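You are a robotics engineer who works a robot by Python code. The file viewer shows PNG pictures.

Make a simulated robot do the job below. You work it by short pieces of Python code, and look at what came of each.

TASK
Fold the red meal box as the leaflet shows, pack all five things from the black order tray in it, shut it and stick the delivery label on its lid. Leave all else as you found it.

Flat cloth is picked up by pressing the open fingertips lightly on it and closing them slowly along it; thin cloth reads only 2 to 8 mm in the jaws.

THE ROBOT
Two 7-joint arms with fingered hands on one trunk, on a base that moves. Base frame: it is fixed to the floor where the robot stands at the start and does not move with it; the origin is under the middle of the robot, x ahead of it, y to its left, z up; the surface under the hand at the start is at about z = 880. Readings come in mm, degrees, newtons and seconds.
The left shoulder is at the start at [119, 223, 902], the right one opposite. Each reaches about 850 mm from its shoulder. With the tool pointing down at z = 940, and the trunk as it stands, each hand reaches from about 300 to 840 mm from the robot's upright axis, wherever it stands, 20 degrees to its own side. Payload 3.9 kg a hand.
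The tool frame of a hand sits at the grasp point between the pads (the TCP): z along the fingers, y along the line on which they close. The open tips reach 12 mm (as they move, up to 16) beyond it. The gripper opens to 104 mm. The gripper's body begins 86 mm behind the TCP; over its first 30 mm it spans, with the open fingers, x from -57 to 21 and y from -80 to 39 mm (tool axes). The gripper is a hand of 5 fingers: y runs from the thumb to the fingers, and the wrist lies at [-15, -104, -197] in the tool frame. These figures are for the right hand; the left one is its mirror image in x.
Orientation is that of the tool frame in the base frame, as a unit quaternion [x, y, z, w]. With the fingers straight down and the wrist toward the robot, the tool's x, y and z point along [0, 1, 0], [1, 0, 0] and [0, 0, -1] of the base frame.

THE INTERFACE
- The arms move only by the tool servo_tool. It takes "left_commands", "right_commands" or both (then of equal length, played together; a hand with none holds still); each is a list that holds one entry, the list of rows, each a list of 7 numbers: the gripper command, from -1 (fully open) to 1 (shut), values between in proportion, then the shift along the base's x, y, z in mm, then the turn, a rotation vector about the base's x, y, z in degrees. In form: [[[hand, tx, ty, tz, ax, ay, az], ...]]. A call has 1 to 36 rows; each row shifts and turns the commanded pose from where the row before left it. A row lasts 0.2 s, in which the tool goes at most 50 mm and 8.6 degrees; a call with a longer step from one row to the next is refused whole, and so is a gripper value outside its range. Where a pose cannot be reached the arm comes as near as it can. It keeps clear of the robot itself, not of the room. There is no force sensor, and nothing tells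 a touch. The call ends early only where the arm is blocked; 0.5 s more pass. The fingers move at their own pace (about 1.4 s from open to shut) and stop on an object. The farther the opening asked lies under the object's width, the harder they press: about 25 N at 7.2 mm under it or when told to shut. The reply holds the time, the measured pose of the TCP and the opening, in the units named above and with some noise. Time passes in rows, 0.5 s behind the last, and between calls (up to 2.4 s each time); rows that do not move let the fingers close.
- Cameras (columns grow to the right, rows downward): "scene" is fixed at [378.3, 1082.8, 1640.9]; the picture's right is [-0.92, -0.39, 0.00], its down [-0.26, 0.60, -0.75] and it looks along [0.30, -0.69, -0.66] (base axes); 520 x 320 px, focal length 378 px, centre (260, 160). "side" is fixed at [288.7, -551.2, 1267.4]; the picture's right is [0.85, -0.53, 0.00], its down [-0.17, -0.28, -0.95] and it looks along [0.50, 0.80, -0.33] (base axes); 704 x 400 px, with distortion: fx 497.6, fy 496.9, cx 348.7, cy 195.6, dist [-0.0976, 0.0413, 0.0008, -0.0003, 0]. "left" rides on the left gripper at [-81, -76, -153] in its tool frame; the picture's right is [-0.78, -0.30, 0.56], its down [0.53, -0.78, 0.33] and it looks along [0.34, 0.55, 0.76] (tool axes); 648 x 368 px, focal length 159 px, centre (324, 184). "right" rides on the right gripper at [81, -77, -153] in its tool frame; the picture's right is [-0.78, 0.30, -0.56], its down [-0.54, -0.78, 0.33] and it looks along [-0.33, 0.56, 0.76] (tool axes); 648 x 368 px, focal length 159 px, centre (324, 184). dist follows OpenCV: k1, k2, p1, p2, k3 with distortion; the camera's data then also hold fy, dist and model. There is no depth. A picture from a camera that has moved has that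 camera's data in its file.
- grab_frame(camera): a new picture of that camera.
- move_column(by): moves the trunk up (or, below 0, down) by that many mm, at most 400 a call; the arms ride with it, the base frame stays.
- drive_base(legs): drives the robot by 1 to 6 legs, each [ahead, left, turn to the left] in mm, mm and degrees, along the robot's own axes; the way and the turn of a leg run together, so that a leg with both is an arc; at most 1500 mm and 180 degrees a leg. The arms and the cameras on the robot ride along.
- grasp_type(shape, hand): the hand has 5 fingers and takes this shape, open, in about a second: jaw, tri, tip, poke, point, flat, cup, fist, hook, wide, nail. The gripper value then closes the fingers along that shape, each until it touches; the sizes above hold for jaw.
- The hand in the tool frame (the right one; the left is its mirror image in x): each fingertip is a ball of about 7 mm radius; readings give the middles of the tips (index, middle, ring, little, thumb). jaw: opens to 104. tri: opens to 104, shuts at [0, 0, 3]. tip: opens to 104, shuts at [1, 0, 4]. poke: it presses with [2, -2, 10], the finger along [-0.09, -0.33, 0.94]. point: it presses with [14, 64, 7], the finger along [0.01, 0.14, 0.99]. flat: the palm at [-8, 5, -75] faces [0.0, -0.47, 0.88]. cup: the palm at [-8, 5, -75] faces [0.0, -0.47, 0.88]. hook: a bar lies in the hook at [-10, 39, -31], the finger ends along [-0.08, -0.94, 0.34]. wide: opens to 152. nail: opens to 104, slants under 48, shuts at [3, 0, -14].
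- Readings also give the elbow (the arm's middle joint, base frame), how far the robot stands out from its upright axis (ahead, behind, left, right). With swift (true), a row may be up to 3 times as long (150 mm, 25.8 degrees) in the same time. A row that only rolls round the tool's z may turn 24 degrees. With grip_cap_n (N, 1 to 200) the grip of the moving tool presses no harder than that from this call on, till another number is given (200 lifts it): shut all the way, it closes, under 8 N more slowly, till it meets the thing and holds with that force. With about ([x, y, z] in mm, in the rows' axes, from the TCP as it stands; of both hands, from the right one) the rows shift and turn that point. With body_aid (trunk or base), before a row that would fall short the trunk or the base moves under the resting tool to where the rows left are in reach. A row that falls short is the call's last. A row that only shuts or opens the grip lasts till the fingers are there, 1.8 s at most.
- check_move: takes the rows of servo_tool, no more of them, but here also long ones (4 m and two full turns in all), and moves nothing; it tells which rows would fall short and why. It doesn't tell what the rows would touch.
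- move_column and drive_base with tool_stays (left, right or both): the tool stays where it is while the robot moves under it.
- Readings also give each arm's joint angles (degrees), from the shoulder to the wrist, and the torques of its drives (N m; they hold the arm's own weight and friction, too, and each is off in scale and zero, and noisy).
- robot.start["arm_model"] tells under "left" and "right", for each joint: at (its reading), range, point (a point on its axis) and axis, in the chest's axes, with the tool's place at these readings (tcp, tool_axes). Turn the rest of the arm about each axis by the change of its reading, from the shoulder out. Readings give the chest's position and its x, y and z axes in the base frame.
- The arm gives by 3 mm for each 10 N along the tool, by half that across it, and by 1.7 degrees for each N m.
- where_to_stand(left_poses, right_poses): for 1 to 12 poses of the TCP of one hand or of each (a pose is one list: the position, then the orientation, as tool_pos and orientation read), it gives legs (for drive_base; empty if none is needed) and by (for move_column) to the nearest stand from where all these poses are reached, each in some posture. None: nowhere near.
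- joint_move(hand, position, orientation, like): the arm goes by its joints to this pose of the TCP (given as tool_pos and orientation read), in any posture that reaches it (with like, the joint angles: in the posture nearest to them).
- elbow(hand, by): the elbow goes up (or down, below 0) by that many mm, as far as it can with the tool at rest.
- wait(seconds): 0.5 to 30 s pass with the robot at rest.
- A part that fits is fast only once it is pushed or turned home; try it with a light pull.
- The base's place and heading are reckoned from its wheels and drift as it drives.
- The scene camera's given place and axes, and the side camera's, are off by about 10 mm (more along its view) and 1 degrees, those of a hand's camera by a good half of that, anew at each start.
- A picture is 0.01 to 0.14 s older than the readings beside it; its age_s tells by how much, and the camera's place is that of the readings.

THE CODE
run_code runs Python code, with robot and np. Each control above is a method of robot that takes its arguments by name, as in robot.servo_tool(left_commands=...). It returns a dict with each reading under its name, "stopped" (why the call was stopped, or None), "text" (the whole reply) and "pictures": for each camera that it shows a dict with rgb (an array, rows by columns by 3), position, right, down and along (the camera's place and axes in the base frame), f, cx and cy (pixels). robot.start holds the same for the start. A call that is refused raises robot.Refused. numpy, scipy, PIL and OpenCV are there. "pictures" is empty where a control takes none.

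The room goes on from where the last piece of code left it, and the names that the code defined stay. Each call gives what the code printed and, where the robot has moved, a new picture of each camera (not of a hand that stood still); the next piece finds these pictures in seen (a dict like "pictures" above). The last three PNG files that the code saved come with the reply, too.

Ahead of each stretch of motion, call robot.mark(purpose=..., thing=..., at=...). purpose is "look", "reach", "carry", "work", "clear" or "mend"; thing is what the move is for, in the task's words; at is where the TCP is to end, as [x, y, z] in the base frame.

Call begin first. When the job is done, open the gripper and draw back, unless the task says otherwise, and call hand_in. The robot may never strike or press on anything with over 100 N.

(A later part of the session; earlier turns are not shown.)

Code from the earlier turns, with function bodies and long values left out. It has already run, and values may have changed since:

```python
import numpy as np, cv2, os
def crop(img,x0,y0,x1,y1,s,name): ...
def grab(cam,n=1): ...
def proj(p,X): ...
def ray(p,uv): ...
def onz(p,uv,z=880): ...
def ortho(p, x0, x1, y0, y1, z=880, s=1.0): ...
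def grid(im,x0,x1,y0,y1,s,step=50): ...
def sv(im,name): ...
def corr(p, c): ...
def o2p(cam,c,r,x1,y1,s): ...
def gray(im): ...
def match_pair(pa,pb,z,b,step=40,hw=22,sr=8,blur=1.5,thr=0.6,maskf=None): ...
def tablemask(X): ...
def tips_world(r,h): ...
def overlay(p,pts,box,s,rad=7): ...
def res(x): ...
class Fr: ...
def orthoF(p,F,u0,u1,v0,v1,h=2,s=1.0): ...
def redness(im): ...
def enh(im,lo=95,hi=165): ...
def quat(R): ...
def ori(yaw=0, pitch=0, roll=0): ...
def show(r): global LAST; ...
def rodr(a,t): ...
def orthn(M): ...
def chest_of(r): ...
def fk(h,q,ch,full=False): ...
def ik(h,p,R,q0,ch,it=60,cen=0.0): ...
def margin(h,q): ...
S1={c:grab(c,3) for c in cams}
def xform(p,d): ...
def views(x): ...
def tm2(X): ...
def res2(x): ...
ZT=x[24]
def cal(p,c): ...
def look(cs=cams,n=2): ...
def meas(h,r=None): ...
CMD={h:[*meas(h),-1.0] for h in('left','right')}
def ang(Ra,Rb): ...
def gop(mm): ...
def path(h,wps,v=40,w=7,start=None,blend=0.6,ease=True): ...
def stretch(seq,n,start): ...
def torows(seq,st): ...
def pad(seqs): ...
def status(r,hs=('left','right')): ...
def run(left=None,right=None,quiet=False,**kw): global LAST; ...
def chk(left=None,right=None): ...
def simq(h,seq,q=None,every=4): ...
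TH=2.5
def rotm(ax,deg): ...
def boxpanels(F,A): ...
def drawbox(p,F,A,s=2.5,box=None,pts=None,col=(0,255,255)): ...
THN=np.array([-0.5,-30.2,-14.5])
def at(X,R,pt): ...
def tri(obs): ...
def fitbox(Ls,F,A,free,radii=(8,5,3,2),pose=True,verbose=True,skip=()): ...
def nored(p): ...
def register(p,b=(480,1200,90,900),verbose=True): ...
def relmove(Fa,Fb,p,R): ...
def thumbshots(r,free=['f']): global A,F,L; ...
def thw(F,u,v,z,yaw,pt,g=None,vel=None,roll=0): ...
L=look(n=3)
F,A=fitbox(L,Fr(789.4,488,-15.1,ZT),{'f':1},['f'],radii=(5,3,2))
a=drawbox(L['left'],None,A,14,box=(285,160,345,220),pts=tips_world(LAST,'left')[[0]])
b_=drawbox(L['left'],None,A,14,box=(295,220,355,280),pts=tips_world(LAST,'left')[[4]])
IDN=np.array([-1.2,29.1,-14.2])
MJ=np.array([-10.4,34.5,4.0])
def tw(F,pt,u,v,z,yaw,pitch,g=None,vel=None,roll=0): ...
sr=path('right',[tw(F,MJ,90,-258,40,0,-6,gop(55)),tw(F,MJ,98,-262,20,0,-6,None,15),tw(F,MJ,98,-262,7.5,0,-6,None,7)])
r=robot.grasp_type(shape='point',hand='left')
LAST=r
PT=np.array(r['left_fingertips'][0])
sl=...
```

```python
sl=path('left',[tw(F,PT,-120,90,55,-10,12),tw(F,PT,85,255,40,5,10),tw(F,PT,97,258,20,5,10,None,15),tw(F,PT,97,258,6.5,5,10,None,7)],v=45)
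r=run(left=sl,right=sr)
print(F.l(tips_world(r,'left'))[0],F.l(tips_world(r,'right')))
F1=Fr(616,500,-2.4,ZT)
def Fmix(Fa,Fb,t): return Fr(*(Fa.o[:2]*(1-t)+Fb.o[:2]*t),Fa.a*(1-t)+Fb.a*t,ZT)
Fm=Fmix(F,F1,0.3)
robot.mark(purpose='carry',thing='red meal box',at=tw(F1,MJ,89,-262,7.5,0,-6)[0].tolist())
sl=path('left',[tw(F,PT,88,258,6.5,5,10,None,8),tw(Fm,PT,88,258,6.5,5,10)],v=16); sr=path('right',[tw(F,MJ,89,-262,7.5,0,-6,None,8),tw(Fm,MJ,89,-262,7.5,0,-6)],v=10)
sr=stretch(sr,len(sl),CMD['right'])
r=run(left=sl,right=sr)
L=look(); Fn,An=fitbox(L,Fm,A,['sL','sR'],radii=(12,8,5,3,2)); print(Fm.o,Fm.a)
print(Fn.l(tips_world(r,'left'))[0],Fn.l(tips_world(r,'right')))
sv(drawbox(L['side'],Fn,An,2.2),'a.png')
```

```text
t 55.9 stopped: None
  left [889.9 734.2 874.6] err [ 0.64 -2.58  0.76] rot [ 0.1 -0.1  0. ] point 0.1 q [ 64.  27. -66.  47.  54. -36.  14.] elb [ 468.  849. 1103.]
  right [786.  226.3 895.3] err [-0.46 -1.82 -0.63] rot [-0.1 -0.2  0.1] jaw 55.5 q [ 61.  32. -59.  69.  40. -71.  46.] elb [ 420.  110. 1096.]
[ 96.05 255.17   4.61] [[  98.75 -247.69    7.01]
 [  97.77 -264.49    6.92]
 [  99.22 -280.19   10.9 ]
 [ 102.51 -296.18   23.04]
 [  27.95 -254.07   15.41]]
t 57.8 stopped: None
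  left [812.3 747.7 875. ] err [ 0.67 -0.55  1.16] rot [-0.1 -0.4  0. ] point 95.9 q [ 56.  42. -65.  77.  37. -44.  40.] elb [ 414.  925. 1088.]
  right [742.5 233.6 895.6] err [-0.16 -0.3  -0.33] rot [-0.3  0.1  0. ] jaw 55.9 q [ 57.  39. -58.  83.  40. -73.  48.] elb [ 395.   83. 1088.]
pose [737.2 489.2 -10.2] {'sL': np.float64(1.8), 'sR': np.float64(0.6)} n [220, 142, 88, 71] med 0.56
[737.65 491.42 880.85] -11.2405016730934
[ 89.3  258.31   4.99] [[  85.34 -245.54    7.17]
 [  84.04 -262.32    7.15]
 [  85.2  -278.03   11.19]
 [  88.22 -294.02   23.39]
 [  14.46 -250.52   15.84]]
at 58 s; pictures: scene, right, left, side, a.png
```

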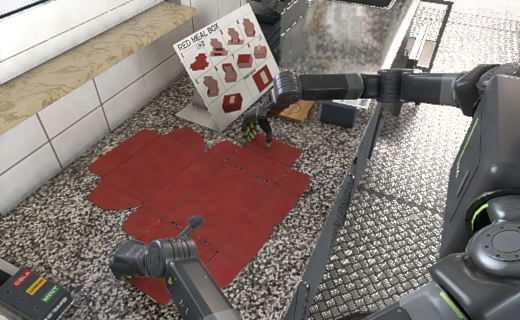

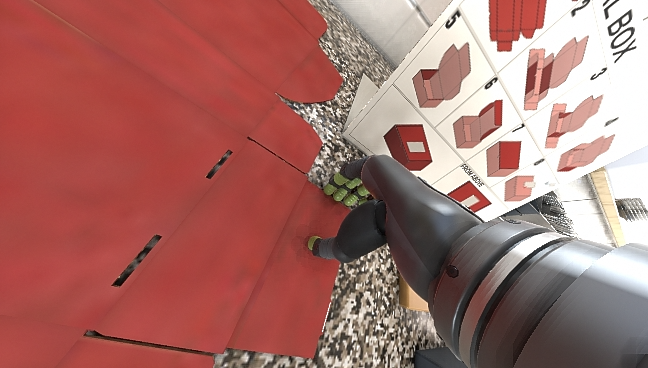

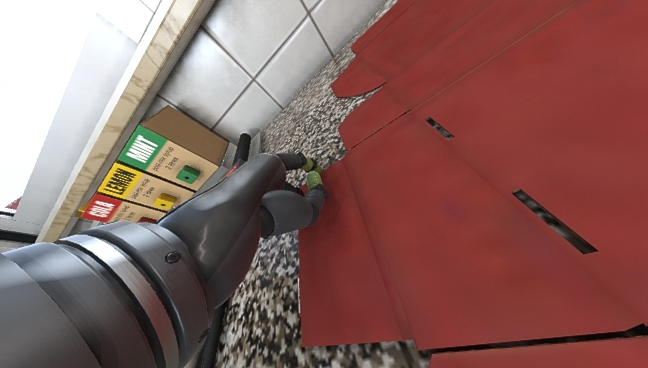

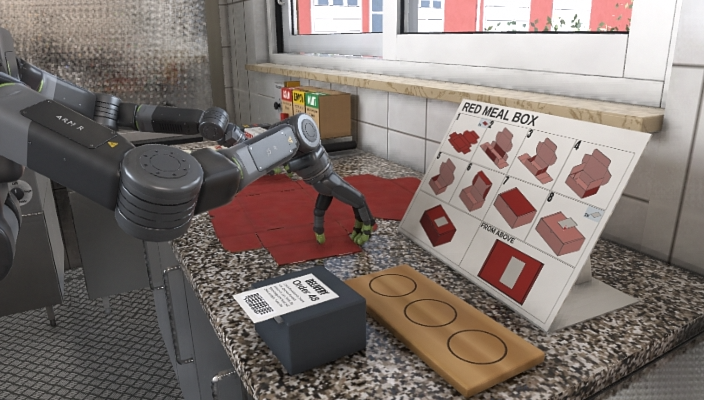

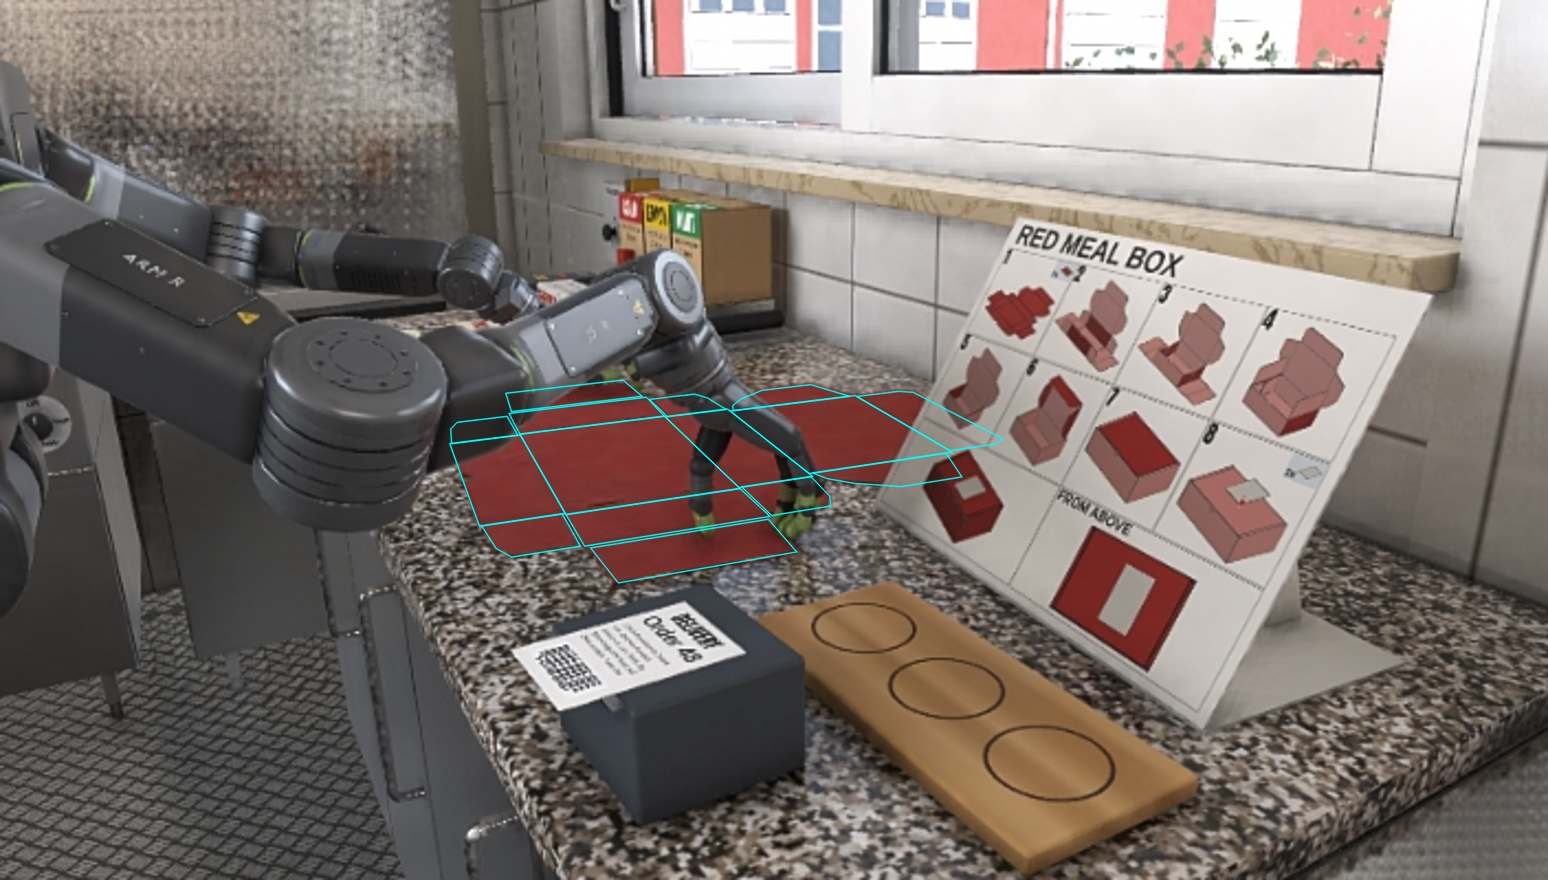

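```python
print(r['left_fingertips'][0],r['left_joint torques'],r['right_joint torques'])
F,A=Fn,{}
F1=Fr(614,497,-2.4,ZT)
Fm=Fmix(F,F1,0.1)
sl=path('left',[tw(Fm,PT,88.5,259,6.5,4,10),tw(F1,PT,88.5,259,7,0,8)],v=22); sr=path('right',[tw(Fm,MJ,85,-262,6,0,-6),tw(F1,MJ,85,-262,6,0,-6)],v=10)
sr=stretch(sr,len(sl),CMD['right'])
r=run(left=sl,right=sr)
L=look(); F,A=fitbox(L,F1,A,['f','sL','sR'],radii=(12,8,5,3,2))
print(F.l(tips_world(r,'left'))[0],F.l(tips_world(r,'right')))
sv(drawbox(L['scene'],F,A,3),'a.png')
b=(-200,120,-320,320)
sv(grid(orthoF(L['scene'],F,*b,h=0,s=2),*b,2),'b.png')
```

```text
[-13.7, 61.5, 0.3] [20.52, 5.11, 4.68, 3.25, -0.25, 0.62, -0.07] [16.34, 2.78, 6.06, 2.9, -0.07, 0.04, -0.12]
t 60.1 stopped: None
  left [648.9 768.4 877.3] err [-0.05 -0.38  0.7 ] rot [-0.2 -0.2 -0.2] point 0.0 q [ 40.  63. -62. 115.  24. -55.  63.] elb [ 311. 1004. 1110.]
  right [653.8 244.1 893.7] err [-0.73  0.62 -0.73] rot [-0.2 -0.6  0.1] jaw 55.0 q [ 49.  51. -59. 105.  42. -72.  50.] elb [ 336.   32. 1094.]
pose [612.4 494.3  -1.8] {'f': np.float64(1.2), 'sL': np.float64(1.2), 'sR': np.float64(0.0)} n [213, 166, 92, 74] med 0.48
[ 88.5  260.61   4.98] [[  82.8  -243.13    6.85]
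 [  82.95 -260.14    5.57]
 [  84.21 -275.84    9.61]
 [  87.25 -291.82   21.82]
 [  13.18 -248.98   13.58]]
at 60 s; pictures: scene, right, left, side, a.png, b.png
```

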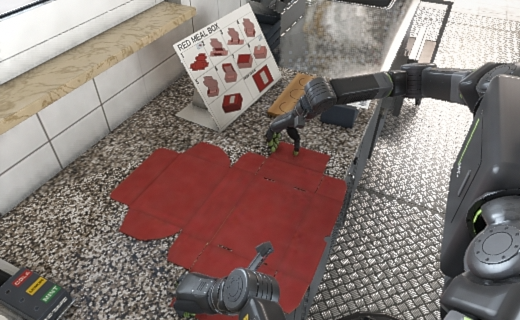

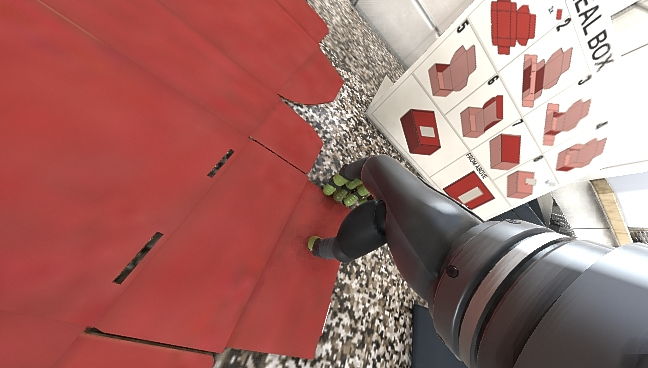

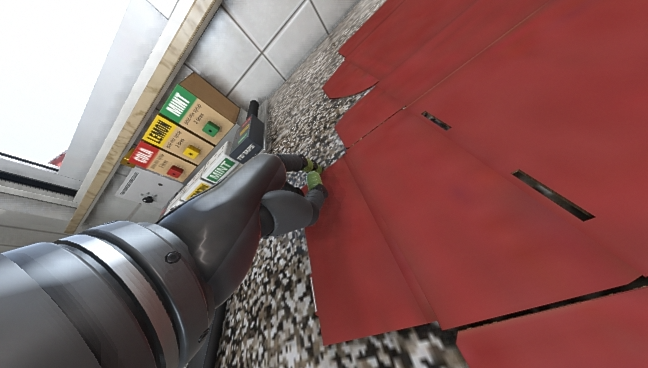

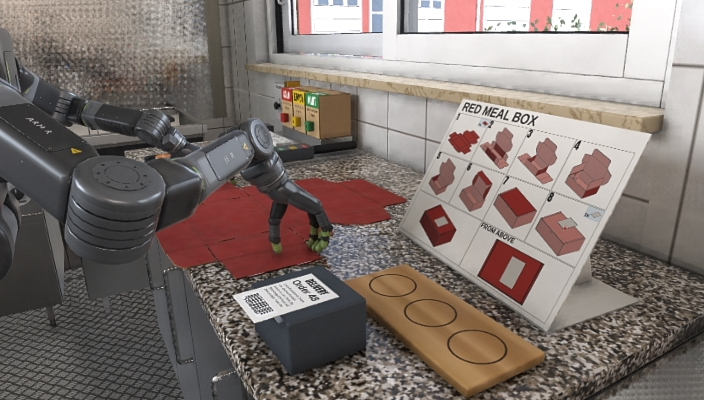

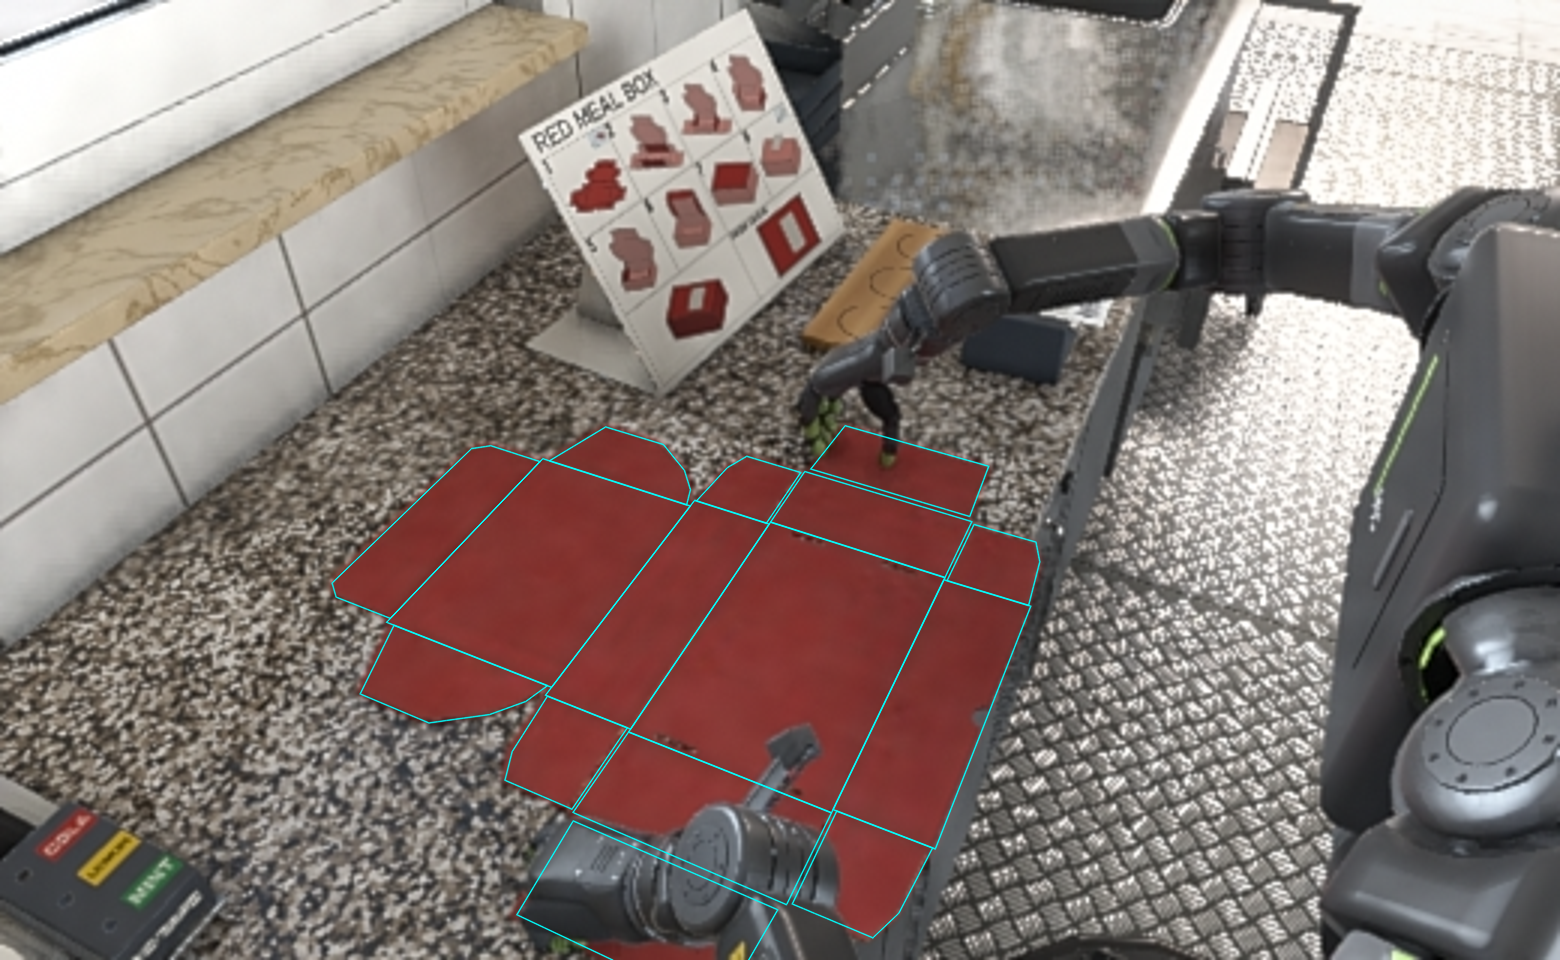

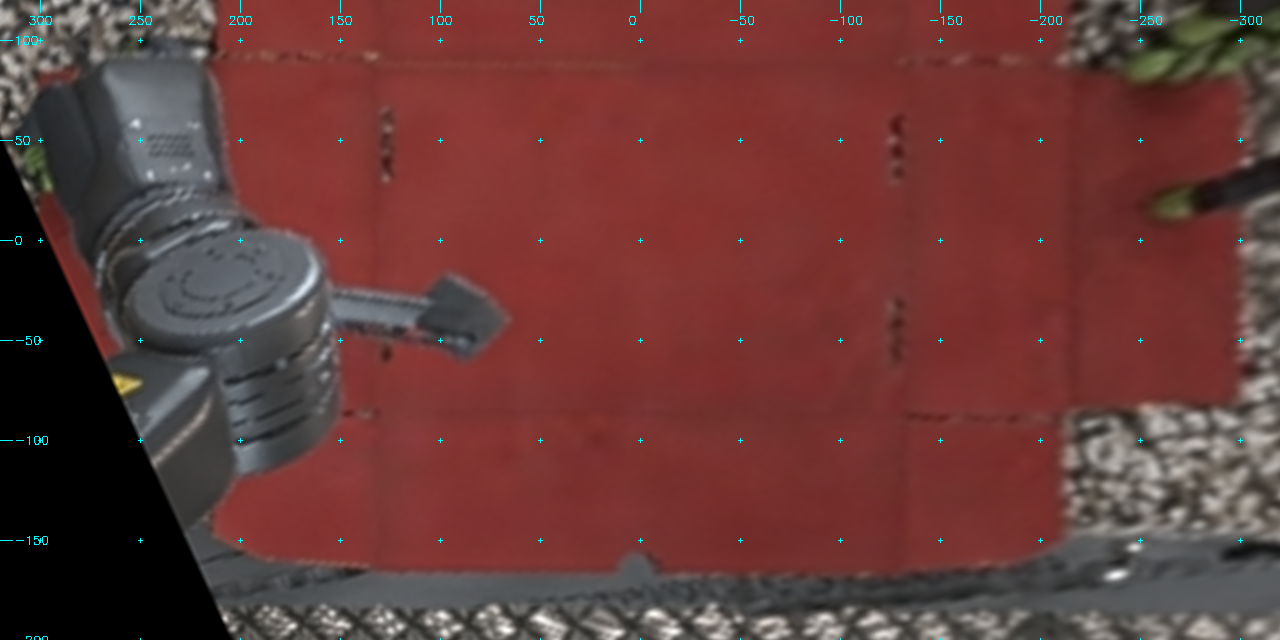

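```python
L['left']=register(L['left']); L['right']=register(L['right'])
F,A=fitbox(L,F,A,['f','sL','sR','rL','rR'],radii=(3,2))
for c in ['right1','left1']:
    p=cal(S1[c[:-1]],c[:-1]); b=(-200,-100,-320,320)
    sv(grid(orthoF(p,F,*b,h=0,s=2.4),*b,2.4,step=25),'a.png' if c=='right1' else 'b.png')
```

```text
n 33 dpos [0.86 0.41 0.86] drot [ 0.04 -0.04  0.12] med 0.14852114230419033
n 65 dpos [-0.09  2.27  1.45] drot [0.02 0.02 0.08] med 0.2125368036841735
pose [613.1 494.5  -1.9] {'f': np.float64(0.4), 'sL': np.float64(1.9), 'sR': np.float64(-1.2), 'rL': np.float64(-0.3), 'rR': np.float64(2.4)} n [215, 169, 95, 73] med 0.38
at 60 s; pictures: a.png, b.png
```

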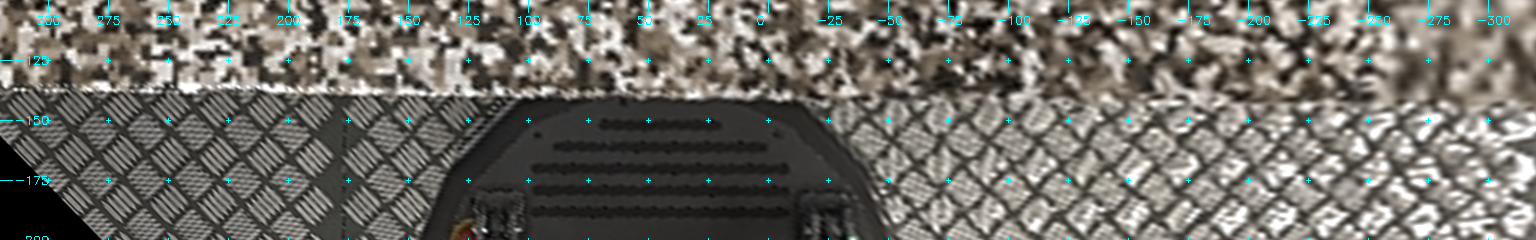

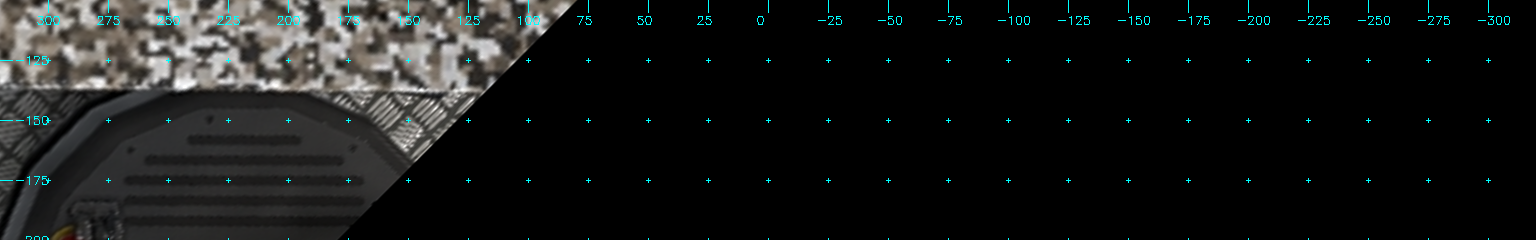

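```python
Z0=np.zeros(3)
robot.mark(purpose='reach',thing='front wall of the red meal box',at=tw(F,THN,-159,50,-12,-30,24)[0].tolist())
sr=path('right',[tw(F,MJ,92,-258,28,0,-6,None,15),tw(F,Z0,8,-75,32,58,-1.5,None,30),tw(F,Z0,6,-66,22,60,-1.5,None,15),tw(F,Z0,6,-66,9.5,60,-1.5,None,7)],w=8)
sl=path('left',[tw(F,PT,94,258,30,0,8,None,15),tw(F,PT,-20,170,75,-15,15,None,22)])
r=run(left=stretch(sl,len(sr),CMD['left']),right=sr)
print(F.l(tips_world(r,'right')))
r=robot.grasp_type(shape='nail',hand='left'); LAST=r
def wallpt(th,r=70,d=10.5):
    t=np.radians(th); return -87-r*np.cos(t)-d*np.sin(t), TH/2+r*np.sin(t)-d*np.cos(t)
sl=path('left',[tw(F,THN,-183,55,30,-30,22,gop(44),25),tw(F,THN,-186,50,-12,-30,24,None,16),tw(F,THN,-159,50,-12,-30,24,None,10)],blend=0.4)
arc=path('left',[tw(F,THN,wallpt(t)[0],50+t*0.15,wallpt(t)[1],-30+t*0.05,24-t*0.08) for t in range(0,116,5)],v=11,start=sl[-1])
simq('left',sl+arc,every=3); chk(left=sl+arc)
```

```text
t 63.8 stopped: None
  left [542.6 695.9 938.3] err [ 0.27 -0.91  1.54] rot [-0.2 -0.   0.2] point 0.0 q [ 36.  71. -64. 141.  13. -58.  68.] elb [ 275. 1026. 1133.]
  right [617.8 429.1 895.7] err [0.87 0.73 5.35] rot [ 0.6 -0.5  0.1] jaw 54.3 q [ 55.  37. -67. 103.  64. -59.  -2.] elb [ 398.   90. 1074.]
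[[ 18.58 -33.04  11.63]
 [ 32.85 -40.93  10.35]
 [ 47.63 -48.11  14.46]
 [ 62.56 -54.22  26.86]
 [-10.74 -96.81  12.59]]
0 [537. 686. 935.] [ 32.  69. -61. 142.  11. -59.  66.] 0.1 0.0 elb [ 274. 1024. 1120.]
1 [526. 665. 931.] [ 28.  66. -59. 142.   8. -60.  64.] 4.1 0.2 elb [ 276. 1015. 1098.]
2 [515. 644. 927.] [ 25.  61. -59. 142.   5. -61.  62.] 8.8 0.4 elb [ 278. 1003. 1075.]
3 [504. 623. 924.] [ 22.  57. -59. 142.   2. -62.  60.] 12.0 0.5 elb [ 277.  990. 1053.]
4 [493. 602. 920.] [ 20.  53. -59. 142.  -2. -63.  57.] 13.6 0.5 elb [ 275.  975. 1031.]
5 [483. 581. 916.] [ 17.  49. -60. 142.  -6. -64.  55.] 13.3 0.4 elb [ 271.  959. 1010.]
6 [472. 560. 912.] [ 15.  45. -61. 142.  -9. -65.  52.] 11.1 0.2 elb [265. 942. 991.]
7 [462. 541. 907.] [ 12.  41. -62. 142. -12. -65.  49.] 6.3 0.1 elb [255. 927. 976.]
9 [458. 535. 878.] [  4.  40. -59. 139. -19. -58.  48.] 0.0 0.0 elb [221. 922. 965.]
12 [480. 533. 868.] [  4.  38. -56. 134. -16. -54.  46.] 0.0 0.0 elb [221. 913. 959.]
15 [486. 534. 883.] [  5.  37. -54. 136. -12. -58.  43.] 0.0 0.0 elb [227. 908. 956.]
18 [494. 538. 912.] [  9.  35. -51. 140.  -5. -67.  39.] 0.0 0.0 elb [247. 899. 954.]
21 [515. 542. 934.] [ 16.  33. -49. 140.   2. -74.  39.] 0.1 0.0 elb [280. 890. 958.]
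24 [543. 546. 946.] [ 24.  33. -49. 137.   9. -77.  40.] 0.0 0.0 elb [317. 889. 972.]
27 [573. 549. 945.] [ 31.  34. -51. 131.  14. -76.  42.] 0.0 0.0 elb [345. 892. 991.]
28 [578. 550. 944.] [ 32.  34. -52. 130.  15. -76.  43.] 0.0 0.0 elb [350. 894. 996.]
29 rows: left hand would fall short: row 4, 5, 7 (row 4: joint 4 at its end (1 is at the shoulder); short by 24.0 mm and 2.0 degrees; another posture of the arm reaches the last pose; with body_aid the robot looks for a place from which the rows are in reach)
left fingertips at the last pose, as now bent (base frame): [[627.0, 525.0, 956.0], [567.0, 564.0, 989.0], [569.0, 581.0, 998.0], [571.0, 592.0, 1003.0], [527.0, 574.0, 928.0]]
at 65 s; pictures: scene, right, left, side
```

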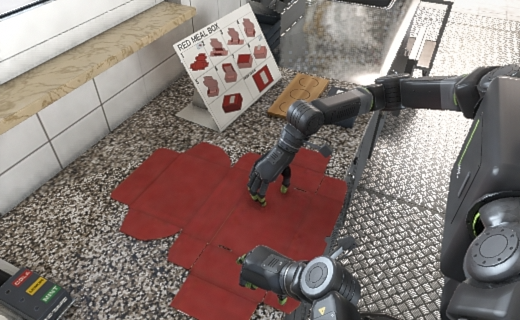

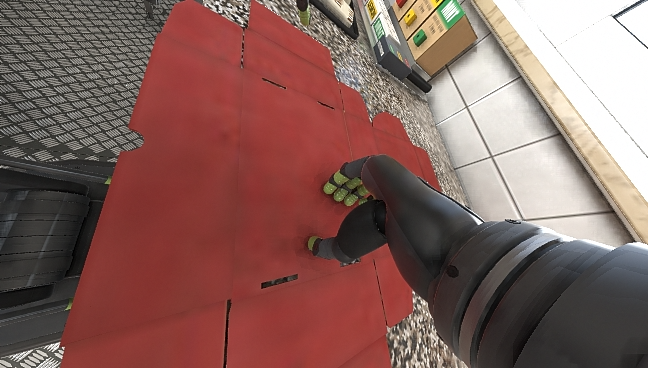

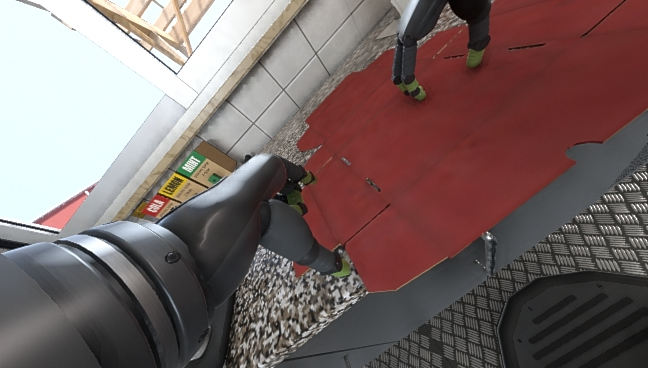

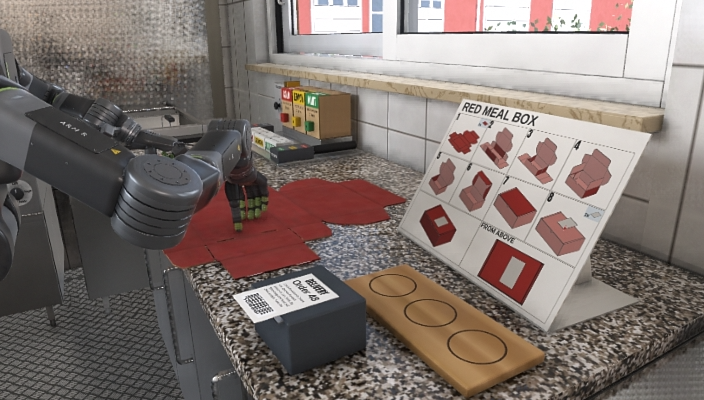

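```python
sl=path('left',[tw(F,THN,-125,75,28,-22,12,gop(44),25),tw(F,THN,-184,45,16,-28,19,None,22),tw(F,THN,-186,45,-12,-30,24,None,14),tw(F,THN,-159,45,-12,-30,24,None,10)],blend=0.35)
arc=path('left',[tw(F,THN,wallpt(t)[0],45+t*0.2,wallpt(t)[1],-30+t*0.05,24-t*0.08) for t in range(0,116,5)],v=11,start=sl[-1])
simq('left',sl+arc,every=30); 
txt=robot.check_move(left_commands=[torows(sl+arc,CMD['left'])])['text']; print(txt)
if 'every row' in txt:
    r=run(left=sl)
    robot.mark(purpose='work',thing='front wall of the red meal box',at=arc[-1][0].tolist())
    if np.abs(meas('left')[0]-CMD['left'][0]).max()<4:
        r=run(left=arc)
        L=look(); F,A=fitbox(L,F,{'f':115},['f','efL','efR'],radii=(8,5,3,2))
        sv(drawbox(L['scene'],F,A,3),'a.png'); sv(drawbox(L['right'],F,A,2.4),'b.png')
```

```text
0 [541. 685. 934.] [ 33.  68. -61. 141.  13. -60.  65.] 0.1 0.0 elb [ 279. 1022. 1117.]
29 [578. 551. 944.] [ 32.  35. -52. 130.  15. -76.  43.] 0.0 0.0 elb [349. 894. 996.]
every row is in reach
left fingertips at the last pose, as now bent (base frame): [[627.0, 526.0, 956.0], [568.0, 565.0, 989.0], [570.0, 582.0, 996.0], [573.0, 593.0, 1002.0], [526.0, 576.0, 928.0]]
t 70.3 stopped: None
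  left [484.5 527.8 869.4] err [0.15 0.35 1.51] rot [ 0.4  0.  -0.1] nail 44.3 q [ 27.  43. -80. 134. -21. -61.  67.] elb [ 312.  934. 1004.]
  right [617.9 429.6 895.7] err [0.97 1.23 5.35] rot [ 0.7 -0.6  0.2] jaw 55.6 q [ 55.  37. -67. 102.  63. -59.  -2.] elb [ 395.   96. 1077.]
t 73.8 stopped: None
  left [577.1 549.5 946.1] err [-1.08 -1.15  2.43] rot [ 0.1 -0.3  0.1] nail 44.3 q [ 47.  41. -69. 131.  16. -72.  58.] elb [ 388.  922. 1057.]
  right [617.1 427.4 894.6] err [ 0.17 -0.97  4.25] rot [ 0.6 -0.6 -0.2] jaw 54.3 q [ 55.  37. -67. 102.  63. -59.  -2.] elb [ 395.   96. 1077.]
pose [637.7 500.2 -12.7] {'f': np.float64(240.3), 'efL': np.float64(-561.0), 'efR': np.float64(-180.1)} n [168, 167, 168, 90] med 0.51
at 74 s; pictures: scene, left, side, a.png, b.png
```

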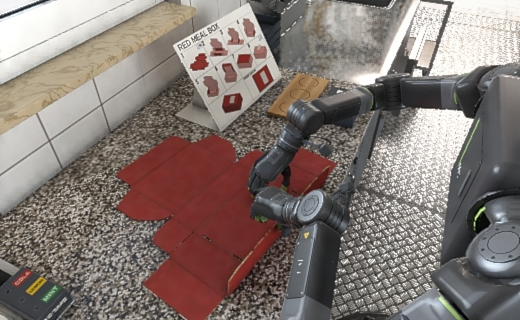

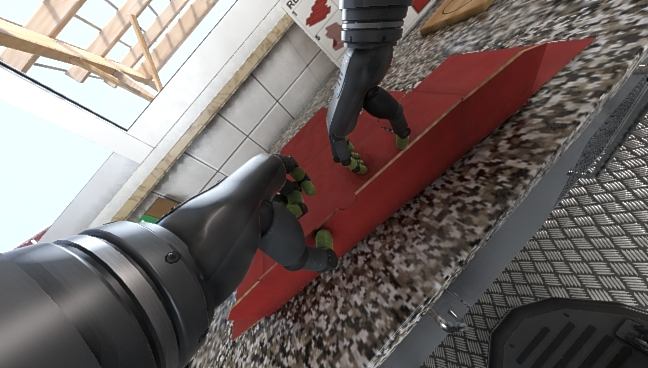

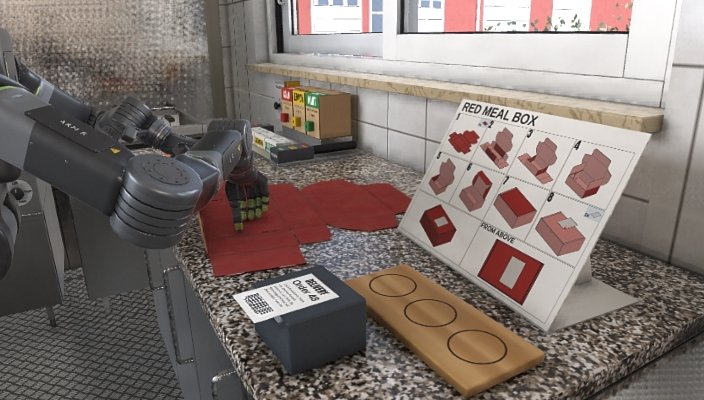

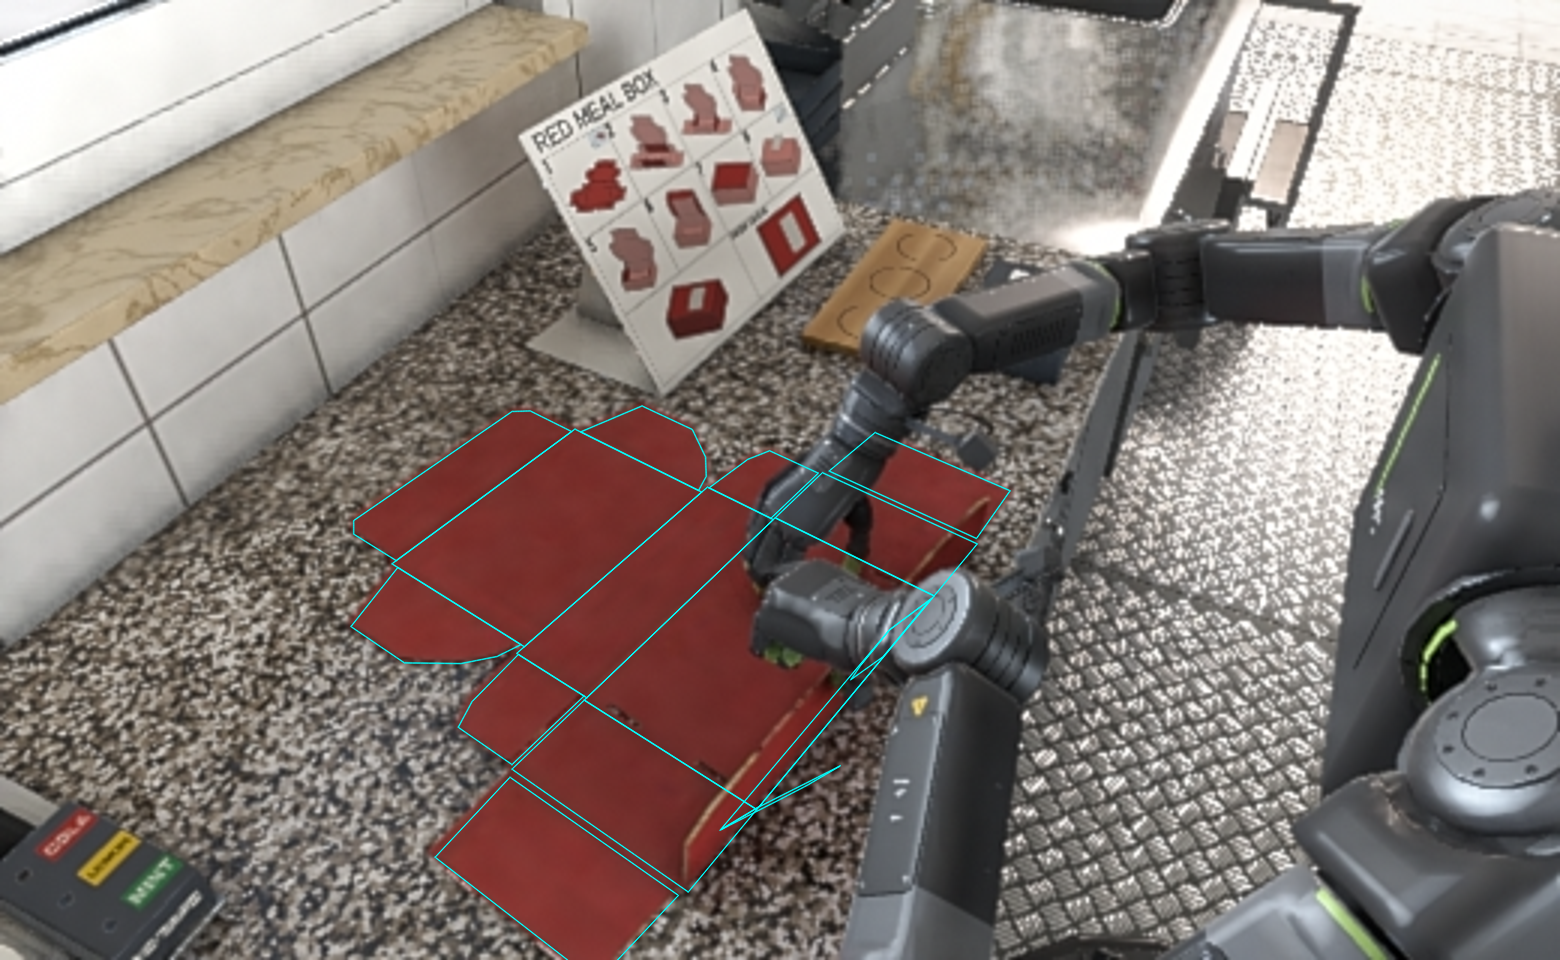

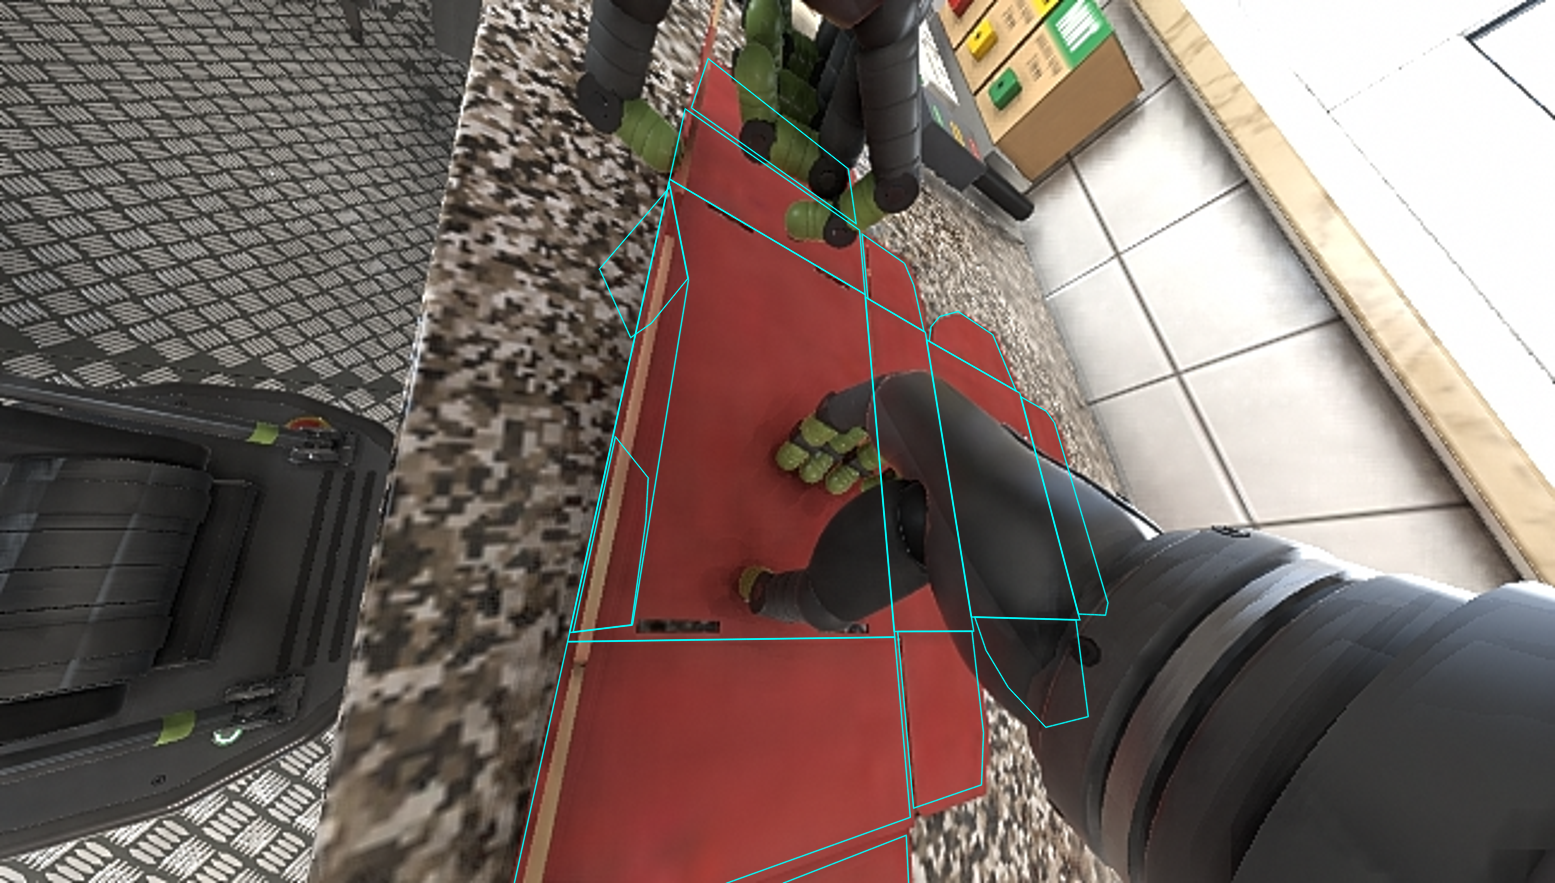

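```python
L['left']=register(L['left']); L['right']=register(L['right'])
F,A=fitbox(L,F,{'f':92},[],radii=(3,2),skip=('f','efL','efR'))
def wallang(F,p,uv,hu,sgn,r=80):
    # angle of a wall (hinge along v at u=hu) whose top edge is seen at pixel uv
    o=F.l(p['position']); d=ray(p,uv)[0]@F.R; out=[]
    a=d[0]**2+d[2]**2; b=2*((o[0]-hu)*d[0]+(o[2]-1)*d[2]); c=(o[0]-hu)**2+(o[2]-1)**2-r*r
    t=(-b-np.sqrt(b*b-4*a*c))/(2*a); X=o+t*d
    return round(np.degrees(np.arctan2(X[2]-1,sgn*(X[0]-hu))),1),X
for uv in [(612/2.4,520/2.4),(590/2.4,620/2.4),(660/2.4,270/2.4)]: print(wallang(F,L['right'],uv,-87,-1))
for uv in [(400,155),(450,110),(355,195)]: print(wallang(F,L['left'],uv,-87,-1))
print(F.l(tips_world(LAST,'left'))[[0,4]],F.l(tips_world(LAST,'right')),LAST['left_joint torques'],LAST['left_fingertips'])
A={'f':92}
sv(drawbox(L['left'],F,A,3.4,box=(200,0,648,368)),'a.png')
```

```text
n 246 dpos [ 1.08  1.09 -0.34] drot [0.01 0.11 0.01] med 0.15599815705203923
n 256 dpos [ 0.67  2.09 -1.08] drot [-0.   -0.02 -0.03] med 0.10919895561963246
pose [638.6 500.7 -13.1] {} n [197, 191, 131, 118] med 0.55
(np.float64(85.7), array([ -93.  , -102.08,   80.77]))
(np.float64(85.6), array([ -93.18, -122.72,   80.76]))
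(np.float64(84.8), array([-94.3 , -24.87,  80.67]))
(np.float64(85.7), array([-93.03, -64.69,  80.77]))
(np.float64(86.0), array([ -92.58, -119.36,   80.81]))
(np.float64(85.7), array([-93.03,  -9.98,  80.77]))
[[ -47.2    26.56   86.27]
 [-103.78   41.81   72.2 ]] [[   1.98  -42.77    9.04]
 [  17.29  -46.83   10.28]
 [  32.52  -51.7    13.43]
 [  48.32  -54.84   25.86]
 [ -15.47 -110.65   11.47]] [15.83, 2.37, 4.87, 3.59, -1.11, 0.76, -0.04] [[-1.4, 29.3, -13.9], [9.2, -3.1, -47.5], [25.6, -6.6, -54.2], [36.7, -7.2, -61.5], [0.8, -30.9, -15.5]]
at 74 s; pictures: a.png
```

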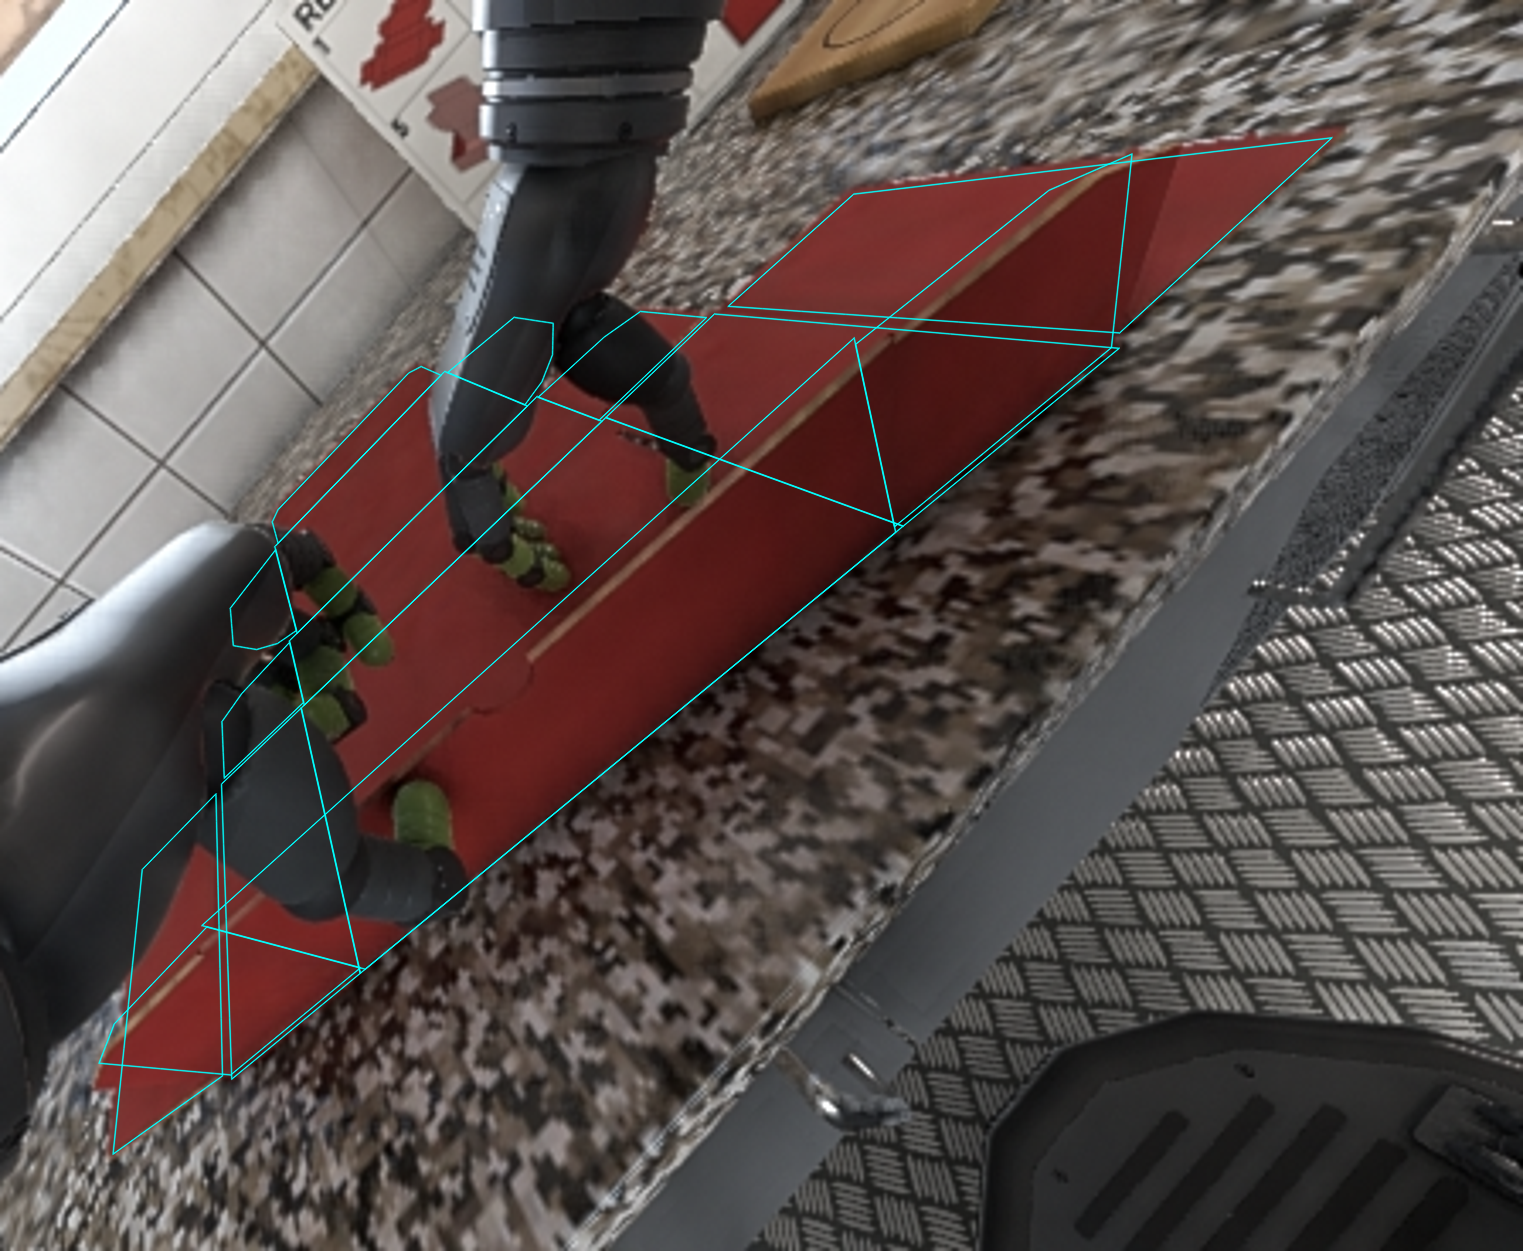

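```python
LOG=[]
LOG.append((LAST,'push'))
robot.mark(purpose='clear',thing='front wall of the red meal box',at=tw(F,THN,wallpt(50)[0],45,wallpt(50)[1],-13,18)[0].tolist())
sl=path('left',[tw(F,THN,wallpt(t)[0],43,wallpt(t)[1],-13,16) for t in (80,70,60,50)],v=12)
r=run(left=sl); LOG.append((r,'back'))
print(r['left_joint torques'])
L=look(); L['left']=register(L['left']); L['right']=register(L['right'])
F,A=fitbox(L,F,{'f':70},[],radii=(3,2),skip=('f','efL','efR'))
print(F.l(tips_world(LAST,'left'))[[0,4]])
sv(drawbox(L['left'],F,A,3.4,box=(200,0,648,368)),'a.png')
```

```text
t 76.0 stopped: None
  left [541.7 561.1 924.2] err [-0.14  0.75  0.84] rot [-0.   0.1 -0. ] nail 44.3 q [ 40.  45. -71. 136.   7. -72.  61.] elb [ 358.  941. 1042.]
  right [618.5 428.5 895.9] err [1.57 0.13 5.55] rot [ 0.6 -0.6 -0.1] jaw 55.6 q [ 55.  37. -67. 102.  63. -59.  -2.] elb [ 395.   96. 1077.]
[11.78, 4.5, 4.1, 5.32, -0.82, 0.6, -0.01]
n 259 dpos [1.41 1.63 0.16] drot [0.08 0.08 0.01] med 0.16754842950925308
n 200 dpos [ 1.42  1.38 -1.19] drot [ 0.05 -0.05 -0.09] med 0.10268348422903273
pose [639.4 501.1 -13.2] {} n [171, 154, 125, 86] med 0.52
[[ -85.38   29.36   64.77]
 [-141.2    42.3    49.44]]
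at 76 s; pictures: scene, left, side, a.png
```

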